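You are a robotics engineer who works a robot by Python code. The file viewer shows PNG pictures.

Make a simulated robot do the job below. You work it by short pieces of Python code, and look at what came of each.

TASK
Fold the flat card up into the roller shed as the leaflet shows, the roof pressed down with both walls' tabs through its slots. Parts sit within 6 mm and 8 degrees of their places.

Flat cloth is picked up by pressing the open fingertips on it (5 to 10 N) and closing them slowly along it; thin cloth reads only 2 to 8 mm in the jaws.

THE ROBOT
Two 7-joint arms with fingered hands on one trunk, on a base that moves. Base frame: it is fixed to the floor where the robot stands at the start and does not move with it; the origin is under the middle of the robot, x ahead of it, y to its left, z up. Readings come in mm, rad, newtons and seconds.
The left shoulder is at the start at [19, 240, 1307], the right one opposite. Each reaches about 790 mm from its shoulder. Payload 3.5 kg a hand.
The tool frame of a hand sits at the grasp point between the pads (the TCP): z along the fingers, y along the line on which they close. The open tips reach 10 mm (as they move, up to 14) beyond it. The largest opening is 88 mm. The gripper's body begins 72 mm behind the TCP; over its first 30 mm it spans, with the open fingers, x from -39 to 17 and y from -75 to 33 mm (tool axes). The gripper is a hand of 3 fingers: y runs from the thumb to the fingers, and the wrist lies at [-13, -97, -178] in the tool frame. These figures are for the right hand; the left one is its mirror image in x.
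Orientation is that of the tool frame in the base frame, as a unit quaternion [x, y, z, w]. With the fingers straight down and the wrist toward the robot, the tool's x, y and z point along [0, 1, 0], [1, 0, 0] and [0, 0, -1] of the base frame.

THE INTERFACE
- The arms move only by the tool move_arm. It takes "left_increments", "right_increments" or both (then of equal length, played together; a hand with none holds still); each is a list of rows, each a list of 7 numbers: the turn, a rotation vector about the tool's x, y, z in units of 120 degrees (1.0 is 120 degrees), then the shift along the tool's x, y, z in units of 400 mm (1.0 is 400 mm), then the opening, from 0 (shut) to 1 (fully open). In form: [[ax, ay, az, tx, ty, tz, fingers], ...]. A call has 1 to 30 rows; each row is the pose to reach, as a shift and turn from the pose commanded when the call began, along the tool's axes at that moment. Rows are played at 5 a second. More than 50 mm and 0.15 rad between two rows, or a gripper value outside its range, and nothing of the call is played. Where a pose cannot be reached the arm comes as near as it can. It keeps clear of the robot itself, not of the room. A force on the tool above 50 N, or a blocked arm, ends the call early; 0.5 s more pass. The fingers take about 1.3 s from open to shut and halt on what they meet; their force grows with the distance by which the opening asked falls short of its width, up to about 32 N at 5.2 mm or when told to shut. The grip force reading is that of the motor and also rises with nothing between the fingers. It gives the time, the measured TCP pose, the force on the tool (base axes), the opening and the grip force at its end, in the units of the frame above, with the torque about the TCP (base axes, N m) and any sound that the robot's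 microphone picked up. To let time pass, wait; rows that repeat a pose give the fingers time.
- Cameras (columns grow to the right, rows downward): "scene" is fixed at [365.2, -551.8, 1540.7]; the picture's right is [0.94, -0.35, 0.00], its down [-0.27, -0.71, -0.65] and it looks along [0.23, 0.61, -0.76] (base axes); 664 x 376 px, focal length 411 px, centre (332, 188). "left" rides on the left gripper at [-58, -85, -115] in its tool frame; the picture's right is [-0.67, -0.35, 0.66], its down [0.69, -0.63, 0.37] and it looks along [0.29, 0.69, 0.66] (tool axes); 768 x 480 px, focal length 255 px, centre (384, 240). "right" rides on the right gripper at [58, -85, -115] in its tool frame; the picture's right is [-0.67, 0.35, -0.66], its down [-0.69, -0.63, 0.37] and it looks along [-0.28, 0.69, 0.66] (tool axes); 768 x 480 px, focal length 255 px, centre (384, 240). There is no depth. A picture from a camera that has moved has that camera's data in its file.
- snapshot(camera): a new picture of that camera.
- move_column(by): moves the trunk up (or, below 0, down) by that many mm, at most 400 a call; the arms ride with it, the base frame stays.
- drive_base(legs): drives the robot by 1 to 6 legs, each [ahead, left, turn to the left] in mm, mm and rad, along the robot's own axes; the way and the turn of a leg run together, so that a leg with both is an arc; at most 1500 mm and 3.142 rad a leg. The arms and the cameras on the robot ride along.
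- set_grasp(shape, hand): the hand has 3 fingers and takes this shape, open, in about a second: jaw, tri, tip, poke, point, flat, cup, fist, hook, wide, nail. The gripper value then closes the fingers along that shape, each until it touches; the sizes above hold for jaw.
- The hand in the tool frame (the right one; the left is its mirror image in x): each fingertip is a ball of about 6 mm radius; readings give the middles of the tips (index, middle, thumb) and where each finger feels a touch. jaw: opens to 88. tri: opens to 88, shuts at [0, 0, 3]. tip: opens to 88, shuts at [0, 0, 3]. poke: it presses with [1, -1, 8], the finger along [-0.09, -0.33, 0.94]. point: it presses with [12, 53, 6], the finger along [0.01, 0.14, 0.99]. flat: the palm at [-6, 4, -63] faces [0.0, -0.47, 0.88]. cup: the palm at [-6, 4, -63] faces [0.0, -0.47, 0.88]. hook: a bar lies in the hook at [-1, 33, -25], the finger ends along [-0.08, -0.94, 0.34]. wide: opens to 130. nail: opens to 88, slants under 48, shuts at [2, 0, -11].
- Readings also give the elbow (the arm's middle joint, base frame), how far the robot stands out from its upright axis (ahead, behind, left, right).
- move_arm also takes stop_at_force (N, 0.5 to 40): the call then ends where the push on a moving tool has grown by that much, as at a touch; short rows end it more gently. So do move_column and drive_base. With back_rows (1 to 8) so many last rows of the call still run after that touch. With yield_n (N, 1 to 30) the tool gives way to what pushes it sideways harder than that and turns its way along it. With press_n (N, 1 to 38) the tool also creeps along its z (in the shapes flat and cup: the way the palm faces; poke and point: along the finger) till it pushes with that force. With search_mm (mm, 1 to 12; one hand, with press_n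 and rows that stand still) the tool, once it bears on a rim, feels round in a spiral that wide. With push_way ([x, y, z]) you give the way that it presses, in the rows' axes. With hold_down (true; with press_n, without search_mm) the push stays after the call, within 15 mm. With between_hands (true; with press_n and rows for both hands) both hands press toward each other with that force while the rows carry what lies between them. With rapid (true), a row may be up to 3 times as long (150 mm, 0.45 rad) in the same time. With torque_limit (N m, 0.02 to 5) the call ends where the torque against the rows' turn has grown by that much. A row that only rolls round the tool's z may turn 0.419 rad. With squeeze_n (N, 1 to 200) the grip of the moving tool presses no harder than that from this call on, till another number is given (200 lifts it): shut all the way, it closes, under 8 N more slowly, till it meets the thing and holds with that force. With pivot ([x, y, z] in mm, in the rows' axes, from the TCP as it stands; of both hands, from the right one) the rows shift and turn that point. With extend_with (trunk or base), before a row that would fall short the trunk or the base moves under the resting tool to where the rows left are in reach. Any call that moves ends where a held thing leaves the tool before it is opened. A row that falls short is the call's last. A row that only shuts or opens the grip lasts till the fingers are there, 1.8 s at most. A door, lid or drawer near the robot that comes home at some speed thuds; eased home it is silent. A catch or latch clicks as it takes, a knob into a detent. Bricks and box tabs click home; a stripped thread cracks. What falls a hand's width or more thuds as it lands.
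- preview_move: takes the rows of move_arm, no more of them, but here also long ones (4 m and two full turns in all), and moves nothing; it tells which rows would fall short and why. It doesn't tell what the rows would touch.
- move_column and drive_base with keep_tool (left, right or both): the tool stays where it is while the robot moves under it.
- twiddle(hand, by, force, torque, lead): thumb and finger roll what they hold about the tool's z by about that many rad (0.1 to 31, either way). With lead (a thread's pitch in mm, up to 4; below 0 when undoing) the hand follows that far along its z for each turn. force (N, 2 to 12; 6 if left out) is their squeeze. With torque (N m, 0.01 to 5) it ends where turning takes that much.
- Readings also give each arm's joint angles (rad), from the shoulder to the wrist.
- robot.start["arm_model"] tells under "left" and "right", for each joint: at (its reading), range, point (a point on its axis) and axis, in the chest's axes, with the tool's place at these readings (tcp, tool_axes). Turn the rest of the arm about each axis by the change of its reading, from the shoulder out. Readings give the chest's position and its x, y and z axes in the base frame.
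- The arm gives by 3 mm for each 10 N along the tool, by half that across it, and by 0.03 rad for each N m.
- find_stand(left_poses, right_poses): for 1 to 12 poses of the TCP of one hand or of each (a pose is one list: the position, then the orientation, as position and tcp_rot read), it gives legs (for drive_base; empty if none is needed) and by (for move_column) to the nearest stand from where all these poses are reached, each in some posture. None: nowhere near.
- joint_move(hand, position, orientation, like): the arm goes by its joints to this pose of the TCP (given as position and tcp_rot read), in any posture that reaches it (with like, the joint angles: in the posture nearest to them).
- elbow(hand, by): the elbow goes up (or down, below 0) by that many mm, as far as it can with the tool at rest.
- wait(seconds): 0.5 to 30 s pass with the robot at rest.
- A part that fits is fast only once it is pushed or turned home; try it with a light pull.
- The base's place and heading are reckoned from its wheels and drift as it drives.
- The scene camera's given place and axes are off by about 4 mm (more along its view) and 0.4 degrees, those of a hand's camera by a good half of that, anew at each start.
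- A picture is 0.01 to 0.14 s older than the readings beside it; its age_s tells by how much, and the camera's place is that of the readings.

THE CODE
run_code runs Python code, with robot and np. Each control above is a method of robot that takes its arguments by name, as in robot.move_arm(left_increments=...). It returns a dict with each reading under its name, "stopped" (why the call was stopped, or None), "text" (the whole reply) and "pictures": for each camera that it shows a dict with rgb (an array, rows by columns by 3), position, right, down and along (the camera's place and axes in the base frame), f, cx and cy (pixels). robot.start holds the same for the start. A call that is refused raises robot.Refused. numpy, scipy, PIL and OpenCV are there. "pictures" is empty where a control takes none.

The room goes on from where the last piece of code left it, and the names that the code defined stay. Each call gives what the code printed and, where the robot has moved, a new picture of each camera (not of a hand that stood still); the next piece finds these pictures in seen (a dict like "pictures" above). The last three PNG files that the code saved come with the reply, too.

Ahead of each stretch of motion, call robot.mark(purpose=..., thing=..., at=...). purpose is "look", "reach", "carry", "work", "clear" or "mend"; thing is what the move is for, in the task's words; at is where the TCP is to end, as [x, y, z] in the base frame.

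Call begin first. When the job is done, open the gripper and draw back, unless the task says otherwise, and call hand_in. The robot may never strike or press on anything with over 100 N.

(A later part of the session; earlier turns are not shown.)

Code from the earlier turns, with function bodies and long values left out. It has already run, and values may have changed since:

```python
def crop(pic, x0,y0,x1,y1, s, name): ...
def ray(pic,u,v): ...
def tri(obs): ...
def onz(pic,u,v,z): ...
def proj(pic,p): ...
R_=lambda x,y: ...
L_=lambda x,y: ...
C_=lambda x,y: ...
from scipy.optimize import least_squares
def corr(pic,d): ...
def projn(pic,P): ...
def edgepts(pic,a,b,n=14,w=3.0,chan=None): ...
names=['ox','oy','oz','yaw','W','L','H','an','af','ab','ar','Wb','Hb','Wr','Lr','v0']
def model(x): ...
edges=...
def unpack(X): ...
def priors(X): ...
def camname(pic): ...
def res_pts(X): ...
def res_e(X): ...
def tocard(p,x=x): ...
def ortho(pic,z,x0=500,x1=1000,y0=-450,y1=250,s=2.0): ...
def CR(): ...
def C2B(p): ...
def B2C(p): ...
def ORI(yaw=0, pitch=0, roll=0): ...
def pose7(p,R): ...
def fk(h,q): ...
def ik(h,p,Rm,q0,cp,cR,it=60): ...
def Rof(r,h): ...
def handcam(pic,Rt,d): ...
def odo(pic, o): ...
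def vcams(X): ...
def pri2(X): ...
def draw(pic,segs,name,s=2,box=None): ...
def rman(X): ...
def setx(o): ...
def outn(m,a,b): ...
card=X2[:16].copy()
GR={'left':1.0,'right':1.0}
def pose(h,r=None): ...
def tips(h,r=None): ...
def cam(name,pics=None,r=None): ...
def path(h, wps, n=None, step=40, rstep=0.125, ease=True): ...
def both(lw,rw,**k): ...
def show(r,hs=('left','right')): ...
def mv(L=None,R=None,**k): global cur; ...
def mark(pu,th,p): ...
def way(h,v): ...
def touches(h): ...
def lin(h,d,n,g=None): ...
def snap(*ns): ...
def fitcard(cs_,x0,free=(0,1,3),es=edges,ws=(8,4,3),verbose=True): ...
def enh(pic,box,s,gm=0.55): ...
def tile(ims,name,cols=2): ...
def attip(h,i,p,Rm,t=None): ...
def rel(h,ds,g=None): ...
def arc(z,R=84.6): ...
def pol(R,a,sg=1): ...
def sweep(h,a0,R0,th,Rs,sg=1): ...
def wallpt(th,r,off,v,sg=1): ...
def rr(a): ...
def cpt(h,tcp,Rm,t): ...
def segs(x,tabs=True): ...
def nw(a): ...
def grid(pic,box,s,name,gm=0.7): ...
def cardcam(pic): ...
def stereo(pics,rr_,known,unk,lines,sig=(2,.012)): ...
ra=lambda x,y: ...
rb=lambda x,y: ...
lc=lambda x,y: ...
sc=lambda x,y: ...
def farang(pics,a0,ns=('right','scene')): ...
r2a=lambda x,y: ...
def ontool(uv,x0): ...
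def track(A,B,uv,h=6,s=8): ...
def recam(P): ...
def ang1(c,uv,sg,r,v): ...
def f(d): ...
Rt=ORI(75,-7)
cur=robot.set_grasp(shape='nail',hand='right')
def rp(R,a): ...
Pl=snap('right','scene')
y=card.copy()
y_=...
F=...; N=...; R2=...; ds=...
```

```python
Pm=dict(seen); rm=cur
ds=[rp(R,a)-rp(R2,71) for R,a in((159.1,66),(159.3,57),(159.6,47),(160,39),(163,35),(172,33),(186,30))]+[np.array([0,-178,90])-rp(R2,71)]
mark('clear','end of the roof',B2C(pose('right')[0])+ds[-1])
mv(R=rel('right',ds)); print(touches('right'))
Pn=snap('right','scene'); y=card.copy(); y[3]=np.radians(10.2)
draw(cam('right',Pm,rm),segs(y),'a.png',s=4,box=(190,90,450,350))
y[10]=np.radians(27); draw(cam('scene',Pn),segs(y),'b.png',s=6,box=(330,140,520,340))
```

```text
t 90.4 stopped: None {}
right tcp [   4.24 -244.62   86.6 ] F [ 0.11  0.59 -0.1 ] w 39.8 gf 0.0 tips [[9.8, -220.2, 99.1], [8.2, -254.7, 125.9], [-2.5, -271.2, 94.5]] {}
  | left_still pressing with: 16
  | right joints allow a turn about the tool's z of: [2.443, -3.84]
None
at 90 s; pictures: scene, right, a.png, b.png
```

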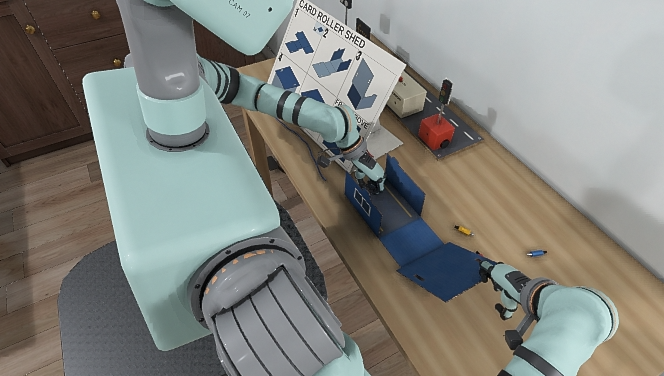

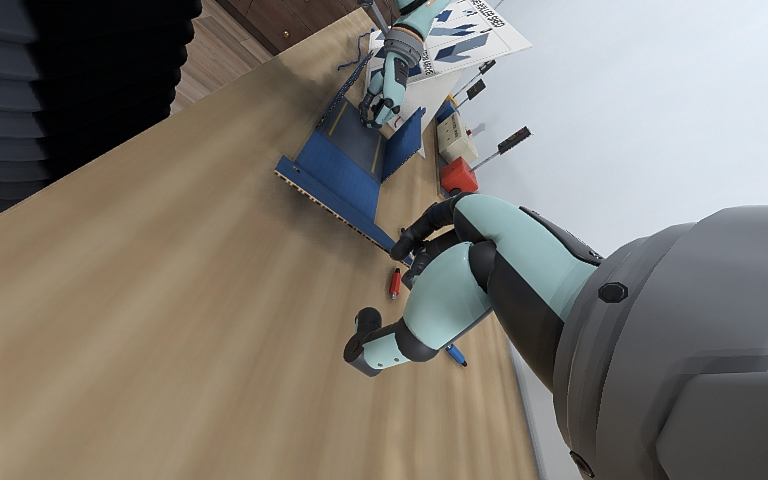

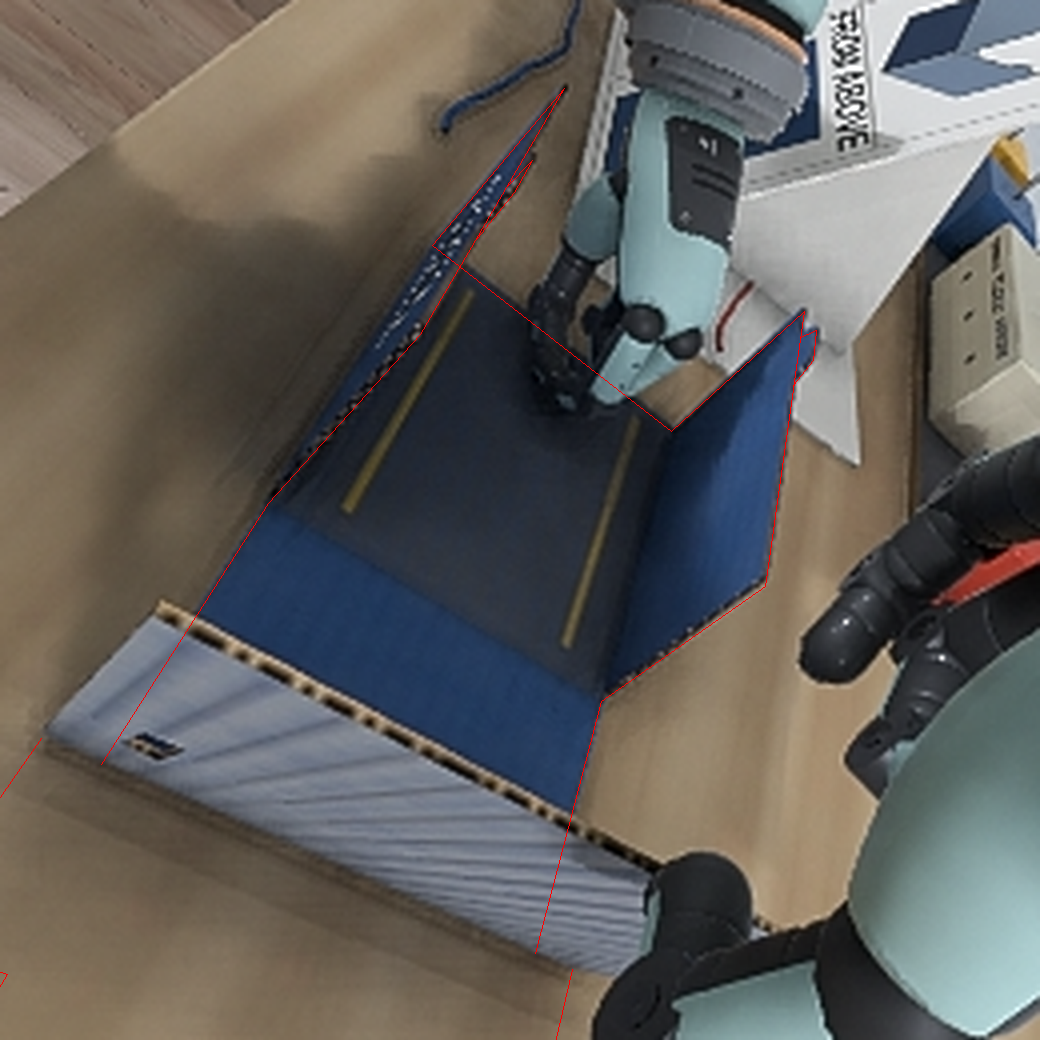

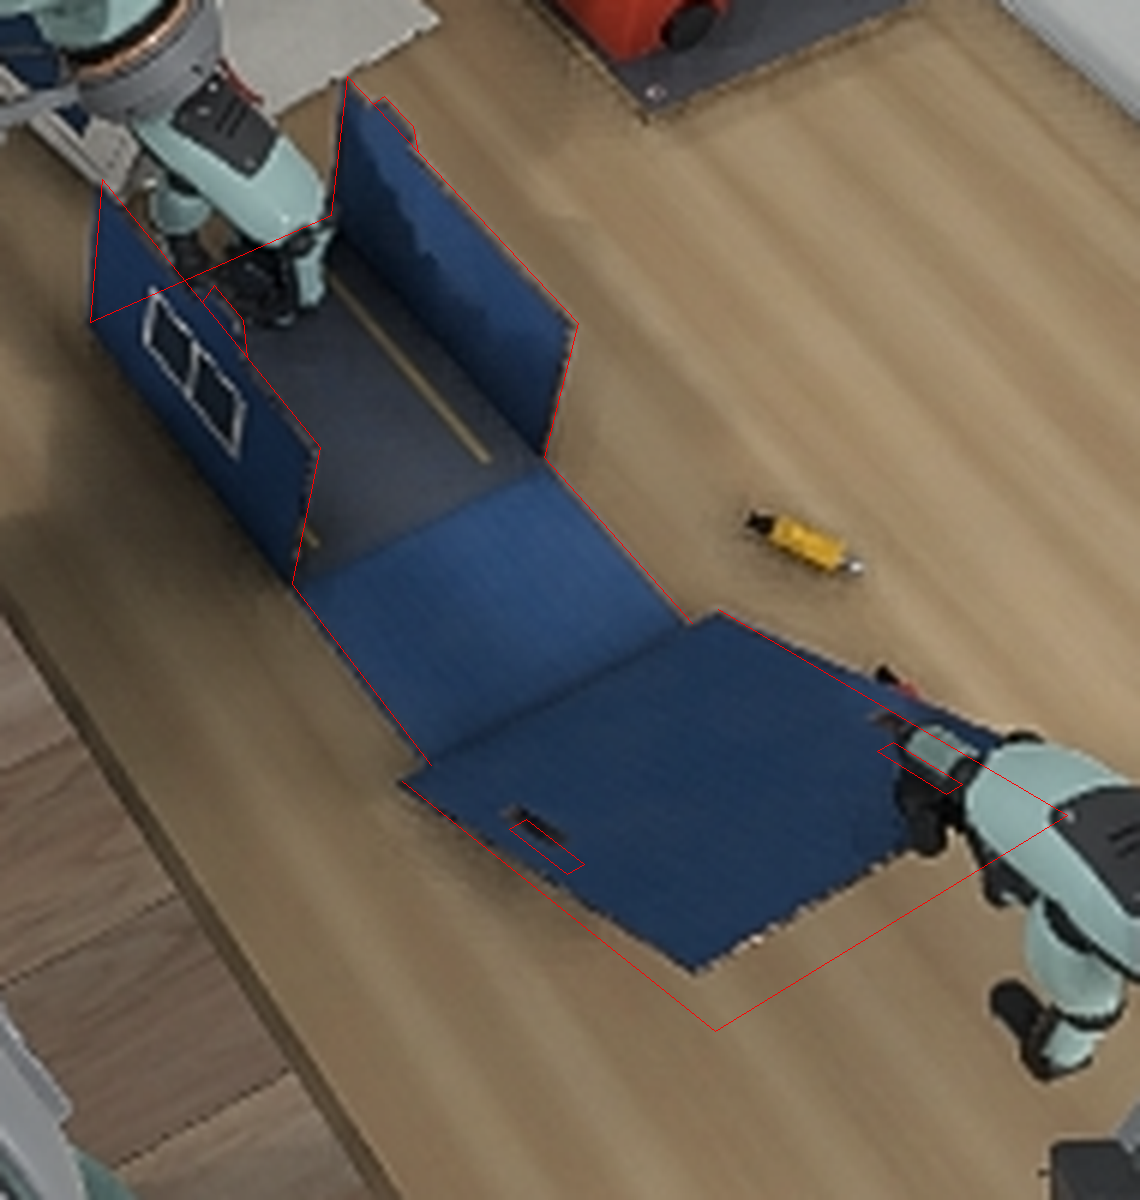

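```python
y=card.copy(); y[3]=np.radians(10.2); y[10]=np.radians(35)
y_=fitcard([cam('scene',Pn)],y,free=(0,1,3,10),es=edges[3:6]+edges[7:],ws=(4,3))
card[0],card[1],card[3]=y_[0]+.2,y_[1]+.8,y_[3]; card[10]=y_[10]
Rf=ORI(82,-7); p0=B2C(pose('right')[0])
mark('reach','underside of the roof',[-8,-325,55])
mv(R=path('right',[(p0+[-1,-20,6],Rt,GR['right']),([-4,-295,80],ORI(79,-7),GR['right']),([-8,-325,55],Rf,GR['right'])],step=22))
cur=robot.set_grasp(shape='flat',hand='right'); GR['right']=1.0; show(cur,['right']); print(cur['right_fingertips'],B2C(cur['right_elbow']))
Po=snap('right','scene')
enh(Po['scene'],(380,200,660,376),5,.8).save('a.png')
```

```text
{'ox': 702.2, 'oy': -94.64, 'yaw': 10.03, 'ar': 35.33} n 219 med 0.13
t 92.1 stopped: None {}
right tcp [  -8.88 -325.89   54.4 ] F [ 0.67 -0.83 -0.3 ] w 39.8 gf 0.1 tips [[-6.3, -300.9, 66.8], [-3.9, -335.3, 93.8], [-12.4, -353.0, 62.3]] {}
  | left_still pressing with: 16
  | right joints allow a turn about the tool's z of: [2.967, -3.316]
t 93.0 stopped: None {}
right tcp [  -8.74 -325.71   54.6 ] F [-0.68  0.73 -0.2 ] w 80.7 gf 0.1 tips [[-8.0, -249.6, 81.8], [11.5, -247.7, 74.7], [-44.0, -282.3, 97.2]] {}
  | left_still pressing with: 16
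[[9.6, 78.2, -18.0], [-9.4, 81.9, -10.3], [40.8, 43.0, -37.8]] [-296.53 -438.84  175.5 ]
at 93 s; pictures: scene, right, a.png
```

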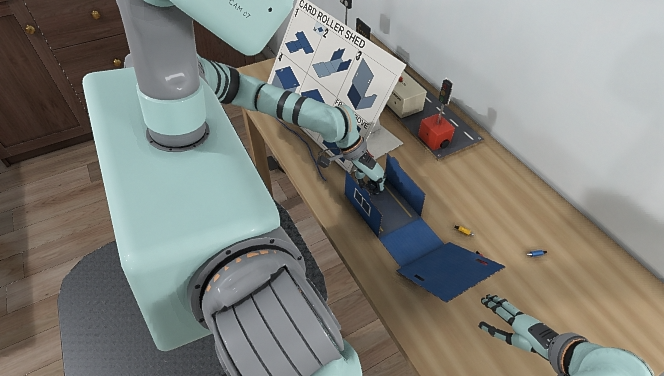

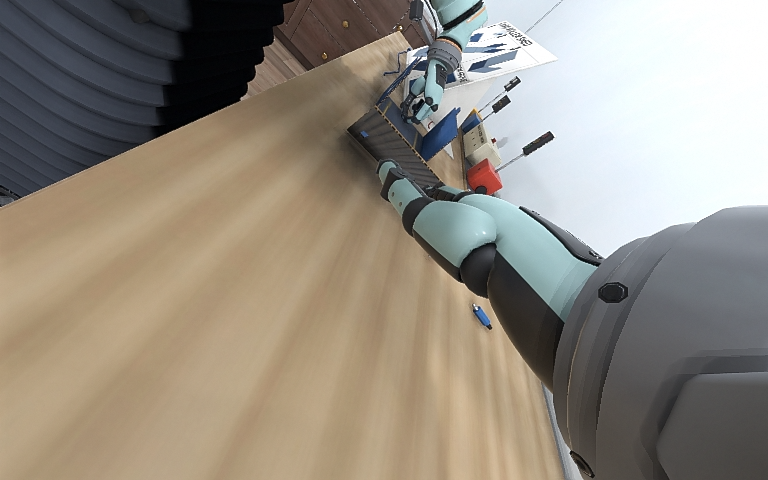

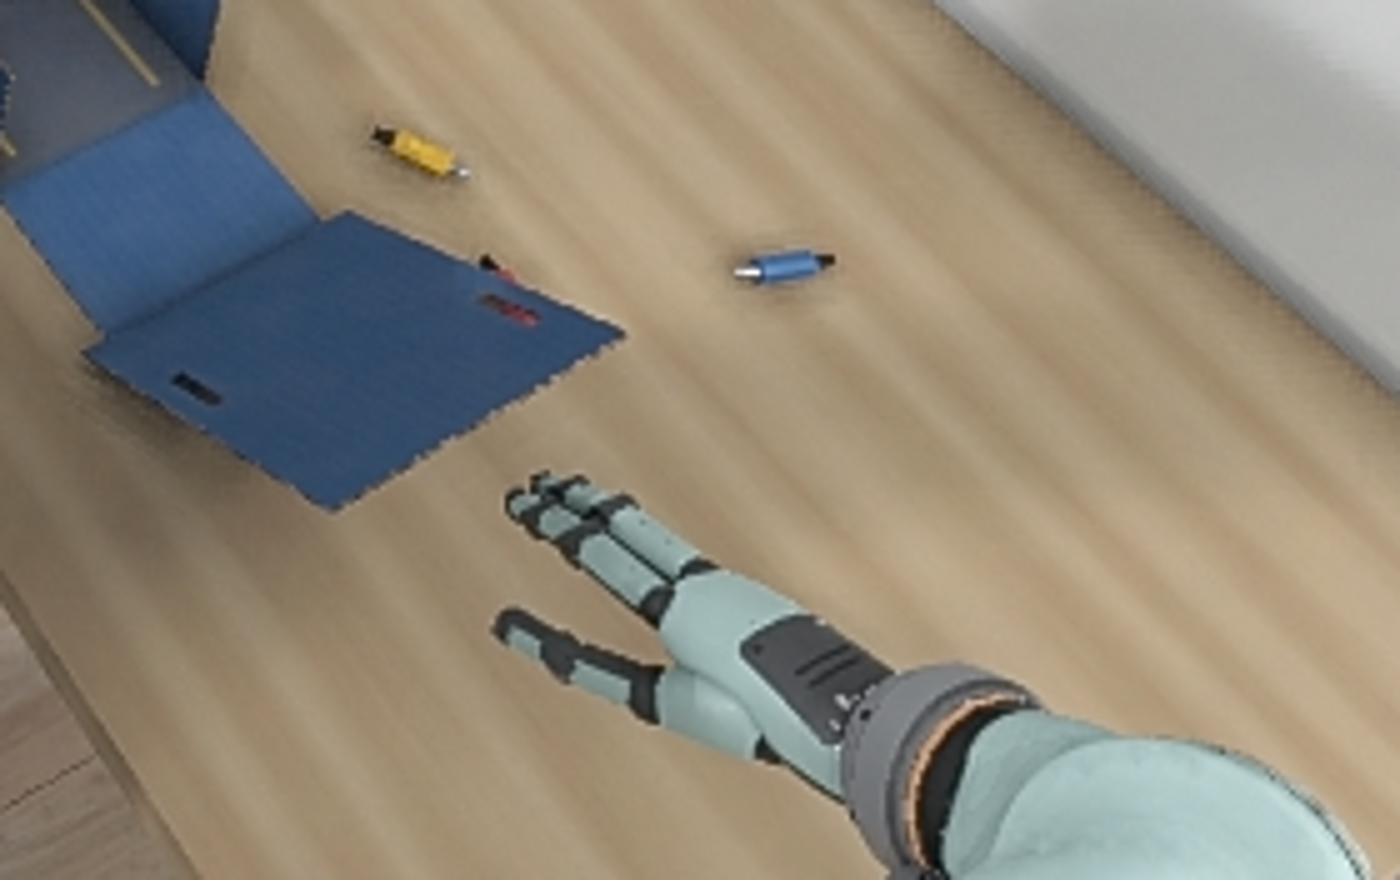

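```python
def e_(a): a=np.radians(a); return np.array([0,-np.cos(a),np.sin(a)])
def no_(a): a=np.radians(a); return np.array([0,-np.sin(a),-np.cos(a)])
def roofpt(tb,al,d,off=7,u=8): return np.array([u,0,-0.9])+88.3*e_(tb)+d*e_(tb+al)+off*no_(tb+al)
tm=[-9.4,86,-15]
W=[([8,-232,48],-7),([8,-190,30],-7),([8,-152,26],-7)]+[(roofpt(*a),p) for a,p in(((8,40,58),-7),((22,47,56),-5),((40,50,55),-1),((58,50,55),3),((73,50,55),7),((83,50,55),10))]
Rw=[(attip('right',1,p,ORI(82,pt),tm),ORI(82,pt),1.0) for p,pt in W]
Rr=path('right',Rw,step=22); print(len(Rr),robot.preview_move(right_increments=Rr)['text'],[w[0].round() for w in Rw])
mark('work','fold the back wall up',Rw[-1][0])
mv(R=Rr); print(cur['right_fingertips'],touches('right'))
Pp=snap('right','scene','left'); rp_=cur; y=card.copy(); y[9]=np.radians(83); y[10]=np.radians(50)
draw(cam('right',Pp),segs(y),'a.png',s=3,box=(130,0,560,380)); draw(cam('scene',Pp),segs(y),'b.png',s=8,box=(320,120,470,270))
```

```text
21 every row is in reach
right fingertips at the last pose, as now bent (base frame): [[690.0, -78.0, 898.0], [708.0, -75.0, 889.0], [660.0, -110.0, 924.0]] [array([ -13., -313.,   23.]), array([ -13., -271.,    5.]), array([ -13., -233.,    1.]), array([ -13., -213.,   24.]), array([ -13., -191.,   60.]), array([ -13., -158.,   94.]), array([ -13., -121.,  118.]), array([-13., -87., 129.]), array([-13., -64., 132.])]
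t 97.7 stopped: None {}
right tcp [-11.98 -61.41 131.6 ] F [ 1.2  -0.11 -0.4 ] w 0.1 gf 0.0 tips [[-9.6, 22.4, 138.2], [9.9, 26.3, 132.0], [-37.4, -3.2, 162.7]] {'right_touch': [None, [-6.4, 95.6, -16.6], None]}
  | left_still pressing with: 16
  | right_touch: [-, [-6.4, 95.6, -16.6], -]
  | right joints allow a turn about the tool's z of: [1.396, -1.571]
[[9.7, 80.9, -21.0], [-9.1, 88.5, -16.2], [33.7, 47.7, -39.8]] [None, [8.2, 33.7, 131.1], None]
at 98 s; pictures: scene, right, a.png, b.png
```

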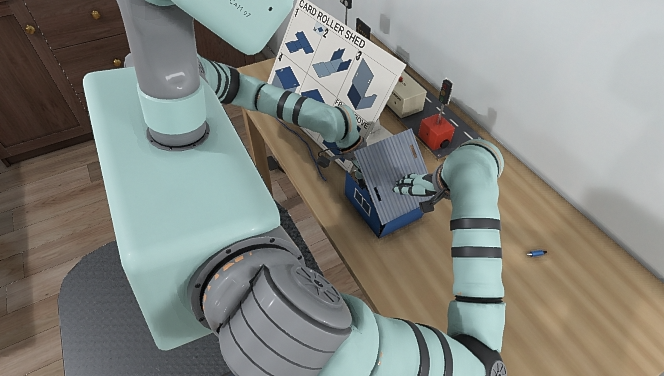

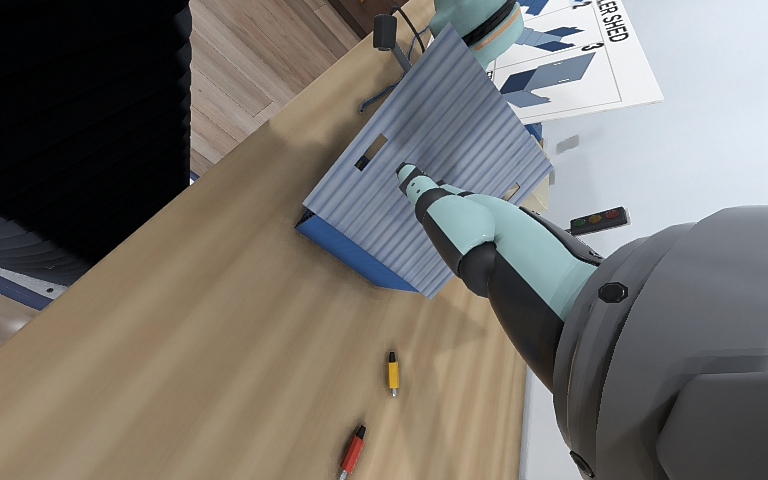

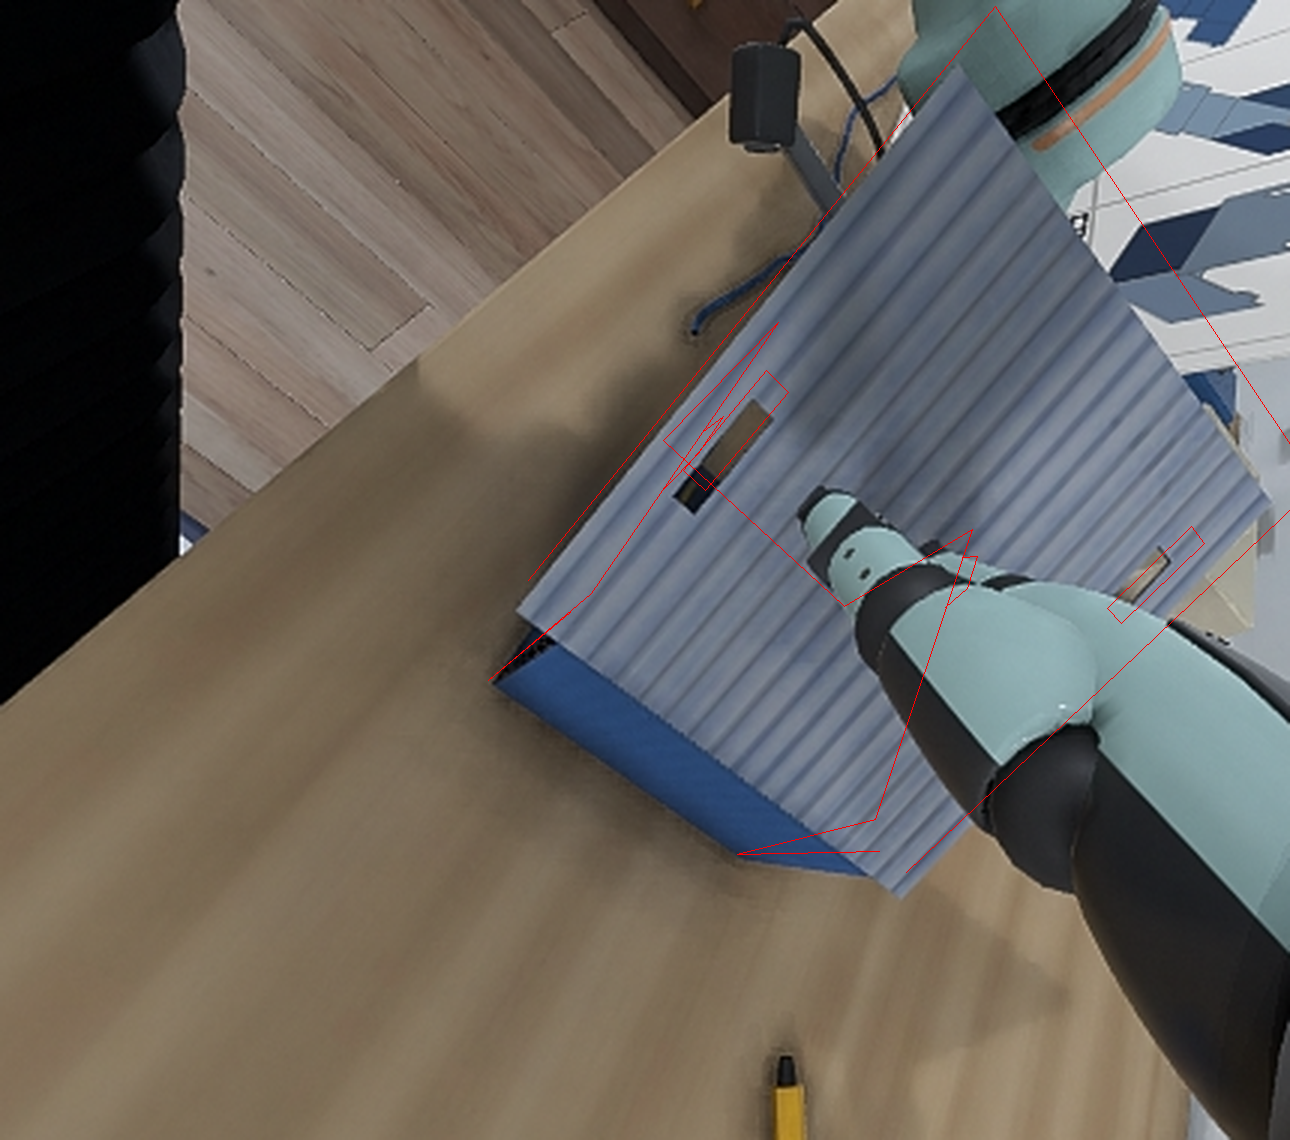

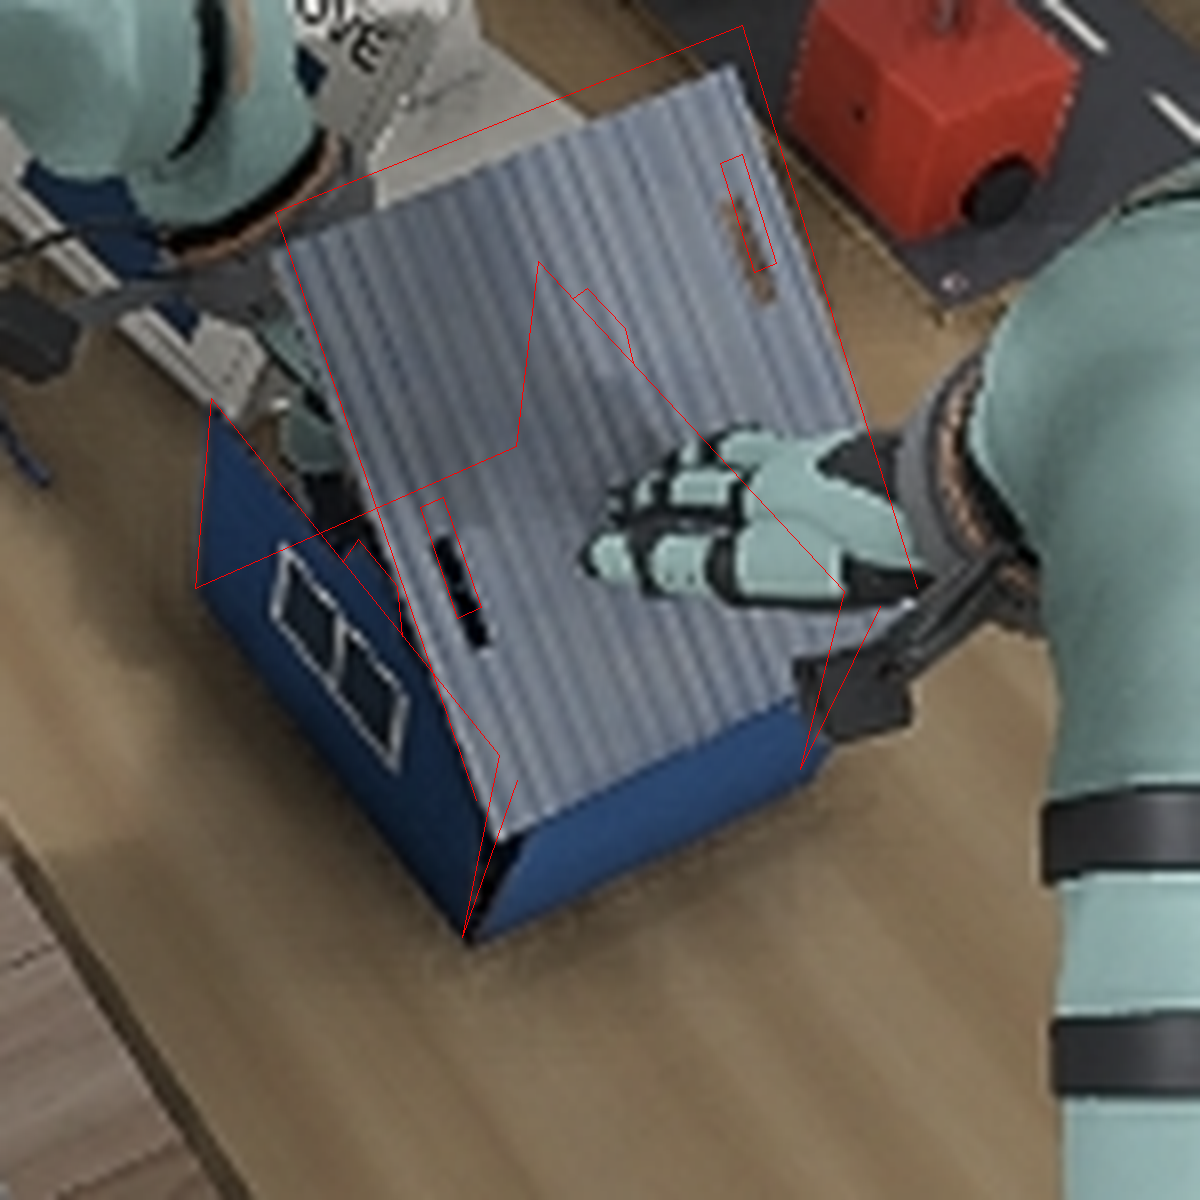

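```python
def fitpts(obs,x0,free=(0,1,3,9,10),pri=1.5):
    free=list(free); cs2={}
    for o in obs: cs2.setdefault(id(o[0]),len(cs2))
    def rs(z):
        y=x0.copy(); y[free]=z[:len(free)]; m=model(y); D=z[len(free):].reshape(-1,6)
        return np.r_[np.concatenate([(projn(corr(c,D[cs2[id(c)]]),m[k])[0]-uv)/.7 for c,k,uv in obs]),(D/[pri,pri,pri,.005,.005,.005]).ravel()]
    s=least_squares(rs,np.r_[x0[free],np.zeros(6*len(cs2))],loss='soft_l1'); y=x0.copy(); y[free]=s.x[:len(free)]
    print({names[i]:round(float(y[i]*(57.3 if i in(3,7,8,9,10) else 1)),2) for i in free},np.abs(s.fun).max().round(1)); return y
cr,cs_=cam('right',Pp,rp_),cam('scene',Pp)
a=lambda x,y:(130+x/3,y/3); b=lambda x,y:(320+x/8,120+y/8)
obs=[(cr,'roof_near_hinge',a(517,610)),(cr,'roof_near_end',a(960,64)),(cr,'roof_far_end',a(1272,500)),(cr,'roof_far_hinge',a(899,898)),(cr,'back_near0',a(493,683)),(cr,'back_far0',a(738,859)),
(cs_,'roof_near_hinge',b(497,845)),(cs_,'roof_near_end',b(270,256)),(cs_,'roof_far_end',b(735,65)),(cs_,'back_near0',b(468,943)),(cs_,'floor_near_front',b(196,590)),(cs_,'nearwall_front',b(213,401))]
y=card.copy(); y[9]=np.radians(76); y[10]=np.radians(58); y=fitpts(obs,y)
print([B2C(model(y)[k]) for k in('roof_near_hinge','roof_near_end')],cur['left_wrist_force'])
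draw(cam('left',Pp),segs(y),'a.png',s=2)
```

```text
{'ox': 704.2, 'oy': -93.77, 'yaw': 10.04, 'ab': 77.62, 'ar': 60.69} 2.6
[array([-70.82, -19.19,  86.23]), array([-70.84, 101.02, 193.35])] [0.0, 1.6, 15.1]
at 98 s; pictures: a.png
```

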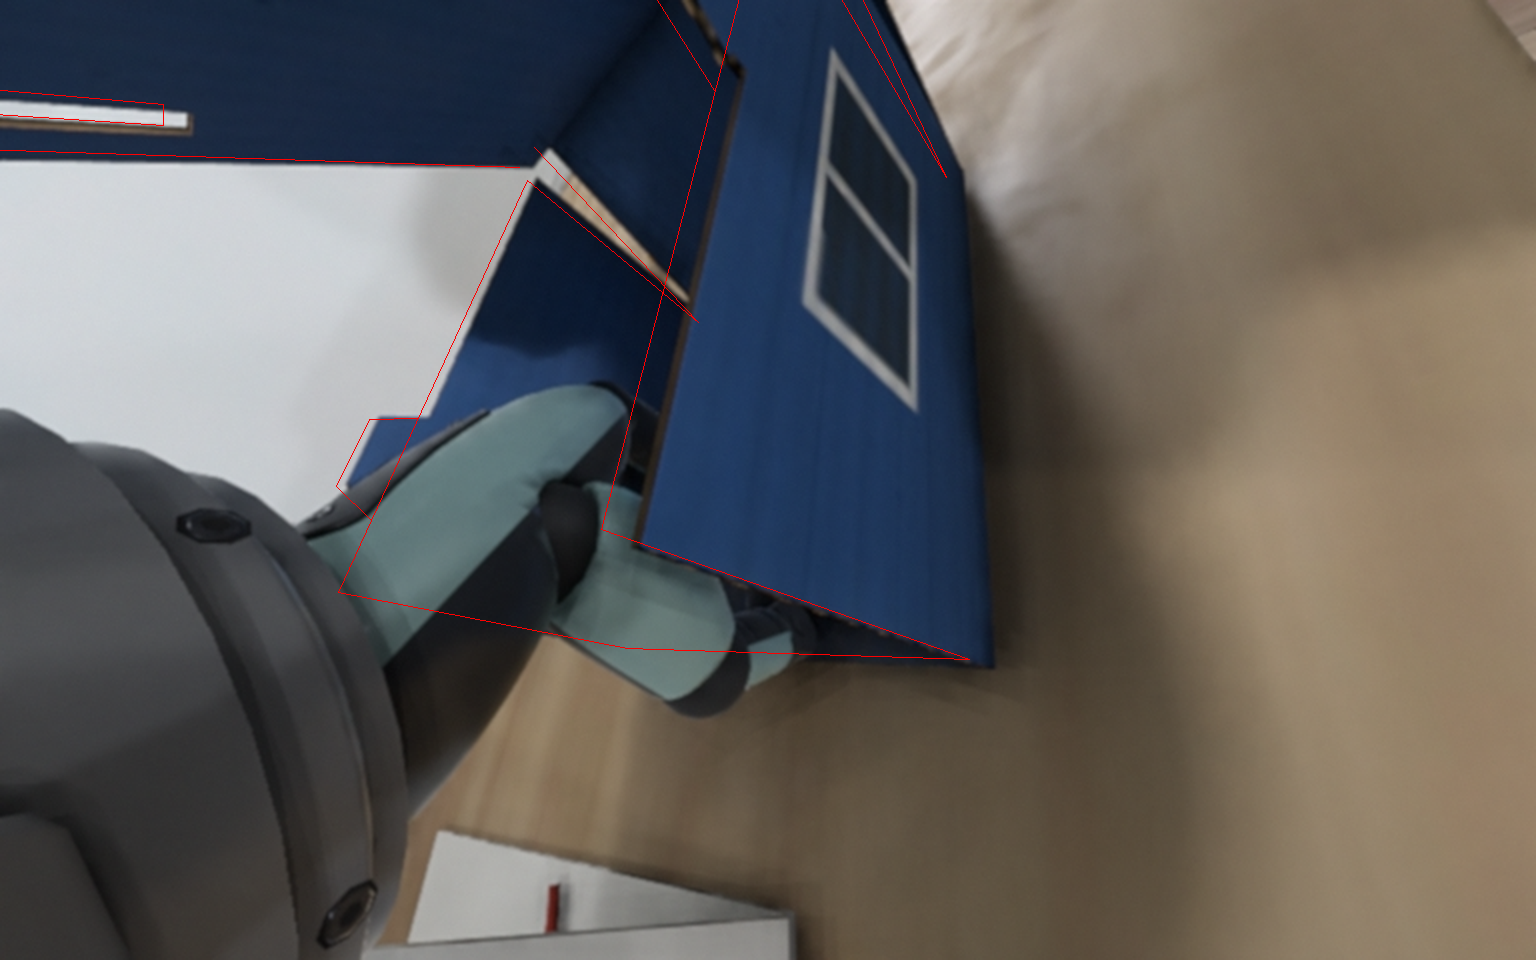

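```python
card[0],card[1],card[3]=703.2,-94.0,np.radians(10.04)
mark('work','fold the back wall upright',B2C(pose('right')[0])+[0,22,0])
mv(R=rel('right',[[0,4,.4],[0,10,.8],[0,16,.6],[0,20,.2],[0,22,0]])); print(touches('right'))
Pq=snap('right','scene','left'); rq=cur; y=card.copy(); y[9]=np.radians(90); y[10]=np.radians(53)
draw(cam('right',Pq),segs(y),'a.png',s=3,box=(130,0,560,380)); draw(cam('scene',Pq),segs(y),'b.png',s=8,box=(320,120,470,270)); enh(Pq['left'],(0,0,520,340),3,.7).save('c.png')
```

```text
t 99.2 stopped: None {}
right tcp [-14.01 -39.56 132.1 ] F [-0.14 -0.79 -0.2 ] w 0.1 gf 0.0 tips [[-11.7, 44.3, 138.8], [8.0, 49.0, 132.3], [-39.5, 18.6, 163.2]] {'right_touch': [None, [-8.1, 93.4, -13.6], None]}
  | left_still pressing with: 16
  | right_touch: [-, [-8.1, 93.4, -13.6], -]
  | right joints allow a turn about the tool's z of: [1.396, -1.571]
[None, [7.5, 52.7, 129.3], None]
at 99 s; pictures: scene, right, a.png, b.png, c.png
```

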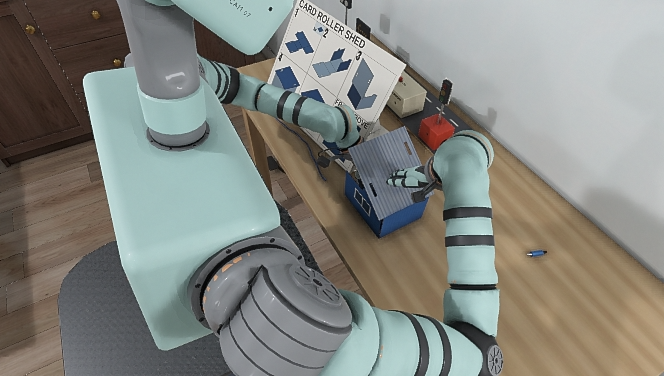

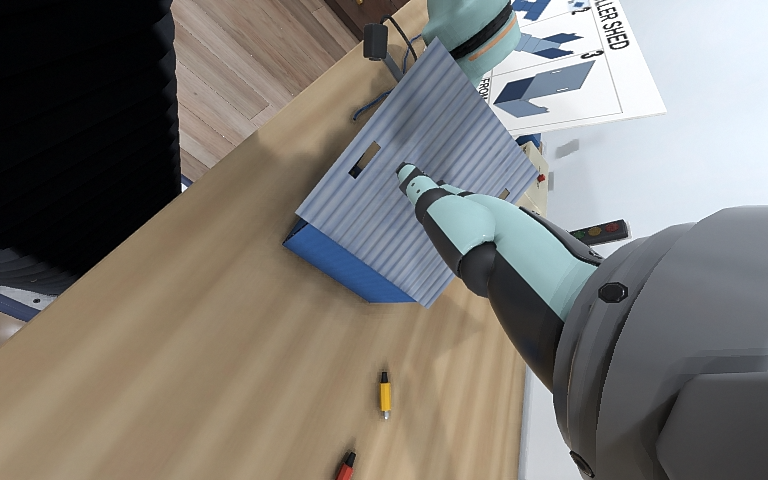

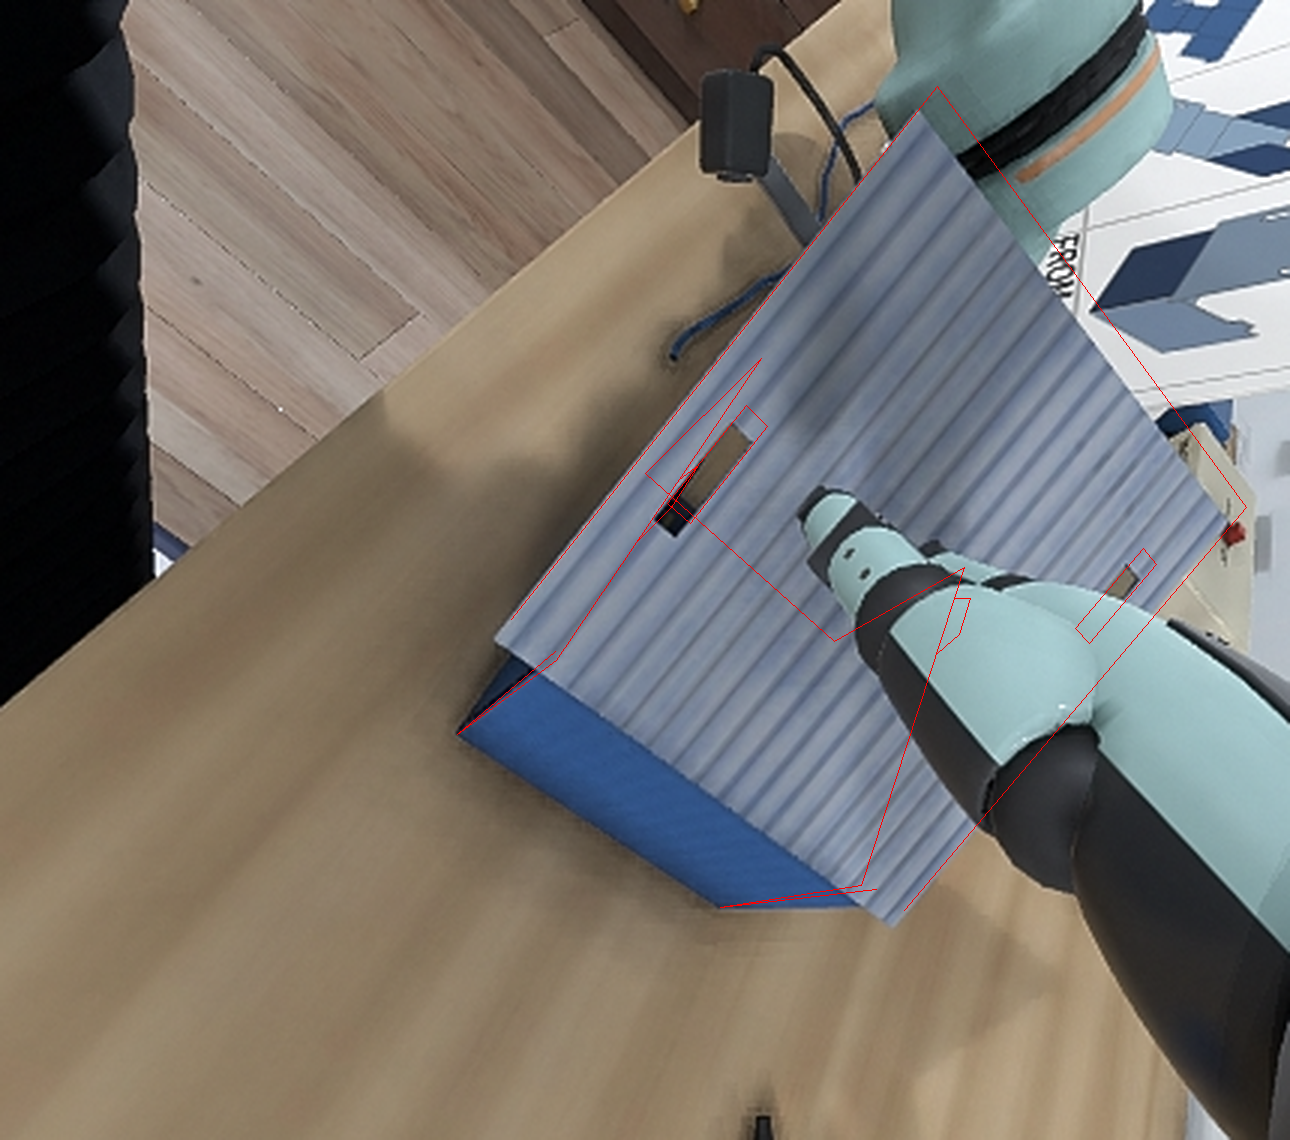

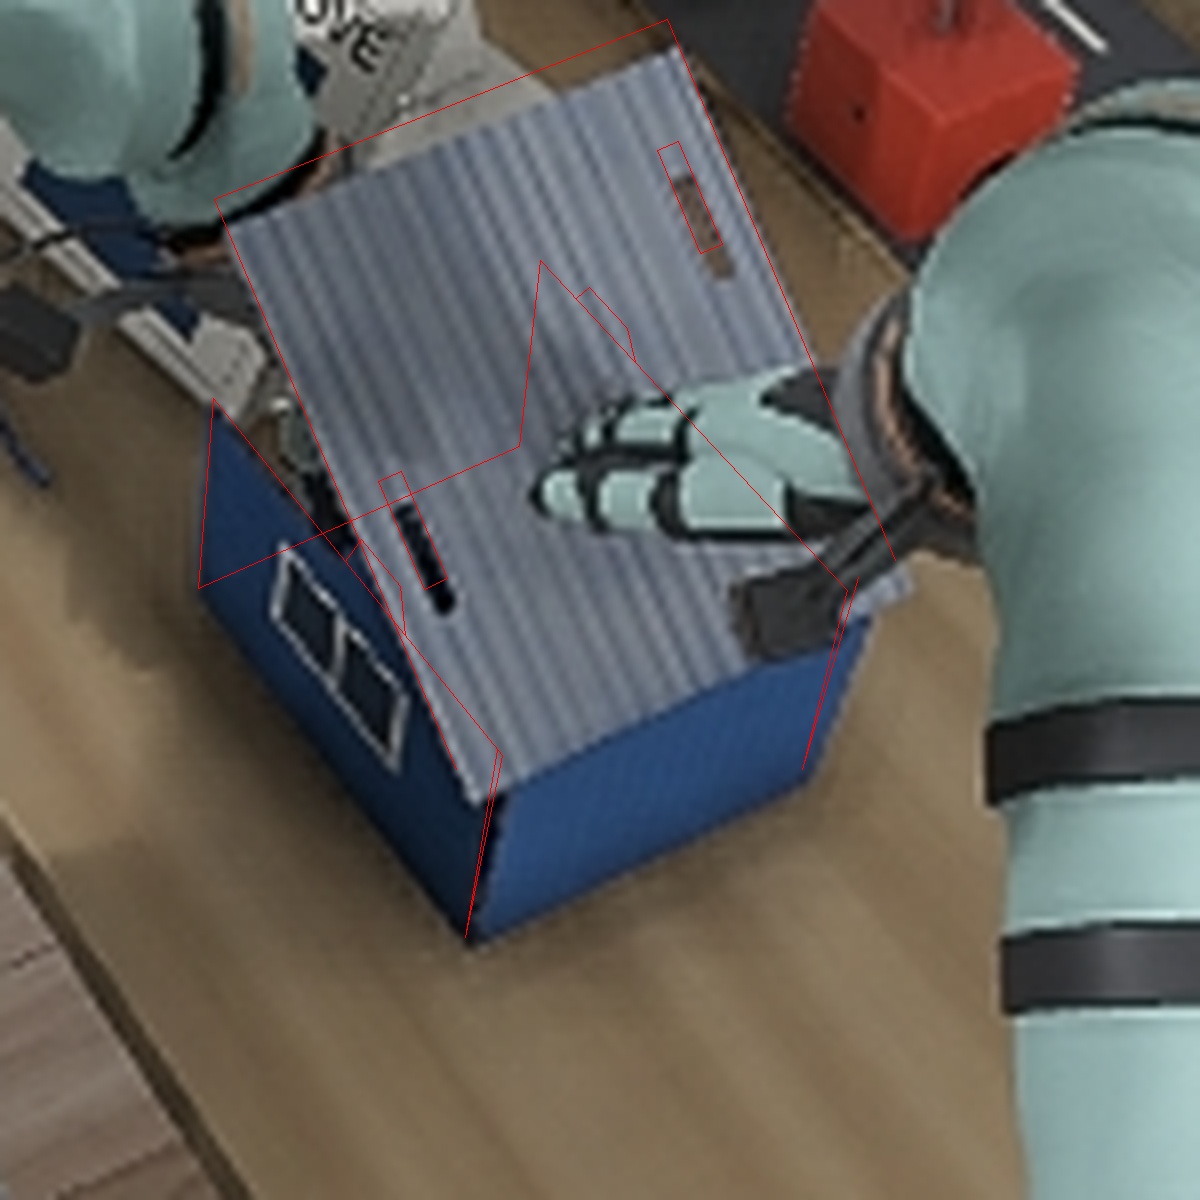

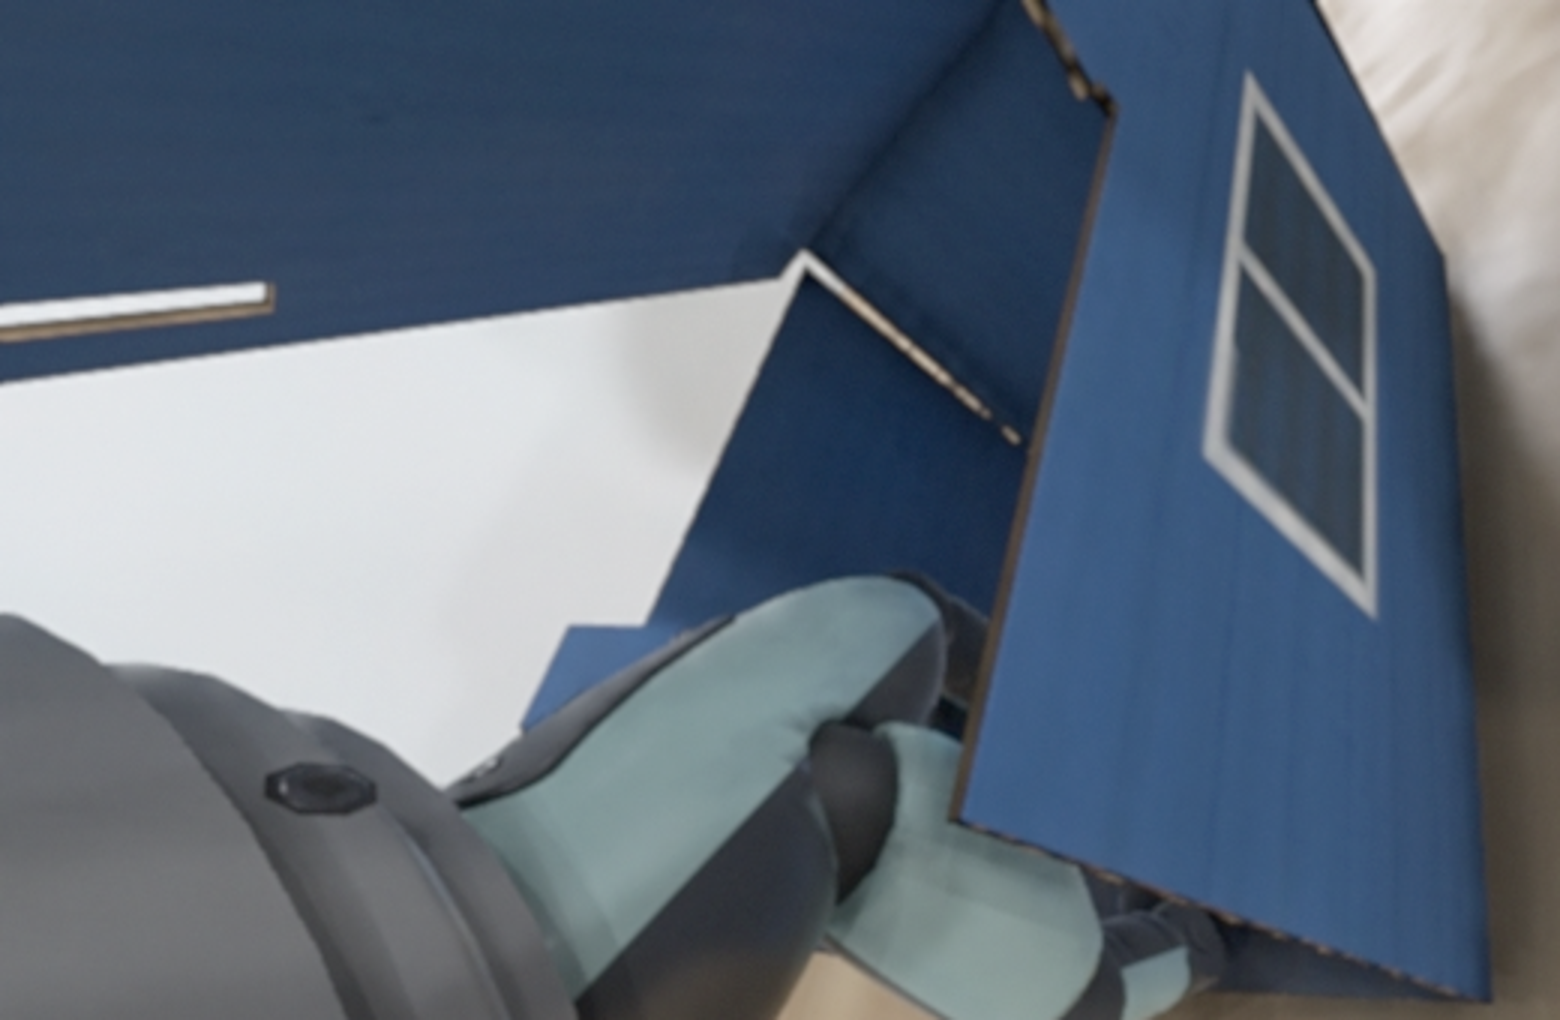

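```python
cr,cs_=cam('right',Pq,rq),cam('scene',Pq)
obs=[(cr,'roof_near_hinge',a(495,640)),(cr,'roof_near_end',a(920,108)),(cr,'roof_far_end',a(1228,517)),(cr,'roof_far_hinge',a(893,927)),(cr,'back_near0',a(457,735)),(cr,'back_far0',a(720,908)),
(cs_,'roof_near_hinge',b(475,806)),(cs_,'roof_near_end',b(228,228)),(cs_,'roof_far_end',b(678,46)),(cs_,'back_near0',b(468,943)),(cs_,'floor_near_front',b(196,590)),(cs_,'nearwall_front',b(213,401))]
y=card.copy(); y[9]=np.radians(86); y[10]=np.radians(58); y=fitpts(obs,y)
print([B2C(model(y)[k]) for k in('roof_near_hinge','roof_near_end')],cur['left_wrist_force'])
p,Rm=pose('left'); tcp=B2C(p)
for nm,t in(('wrist',[13,-97,-178]),('ring top',[13,-31,-160]),('ring c',[13,-64,-134]),('mcp',[0,28,-80]),('cam',[-58,-85,-115])): print(nm,cpt('left',tcp,Rm,t))
enh(Pq['right'],(340,0,560,150),6,.8).save('a.png')
```

```text
{'ox': 703.35, 'oy': -93.38, 'yaw': 10.29, 'ab': 85.5, 'ar': 58.89} 1.9
[array([-72.32,  -6.67,  88.02]), array([-72.9 , 124.23, 181.78])] [-0.7, -0.2, 14.9]
wrist [-46.72 214.09 172.4 ]
ring top [ -8.46 160.16 154.85]
ring c [-27.72 186.74 128.63]
mcp [ 14.92 103.7   75.39]
cam [-97.79 162.4  110.15]
at 99 s; pictures: a.png
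```

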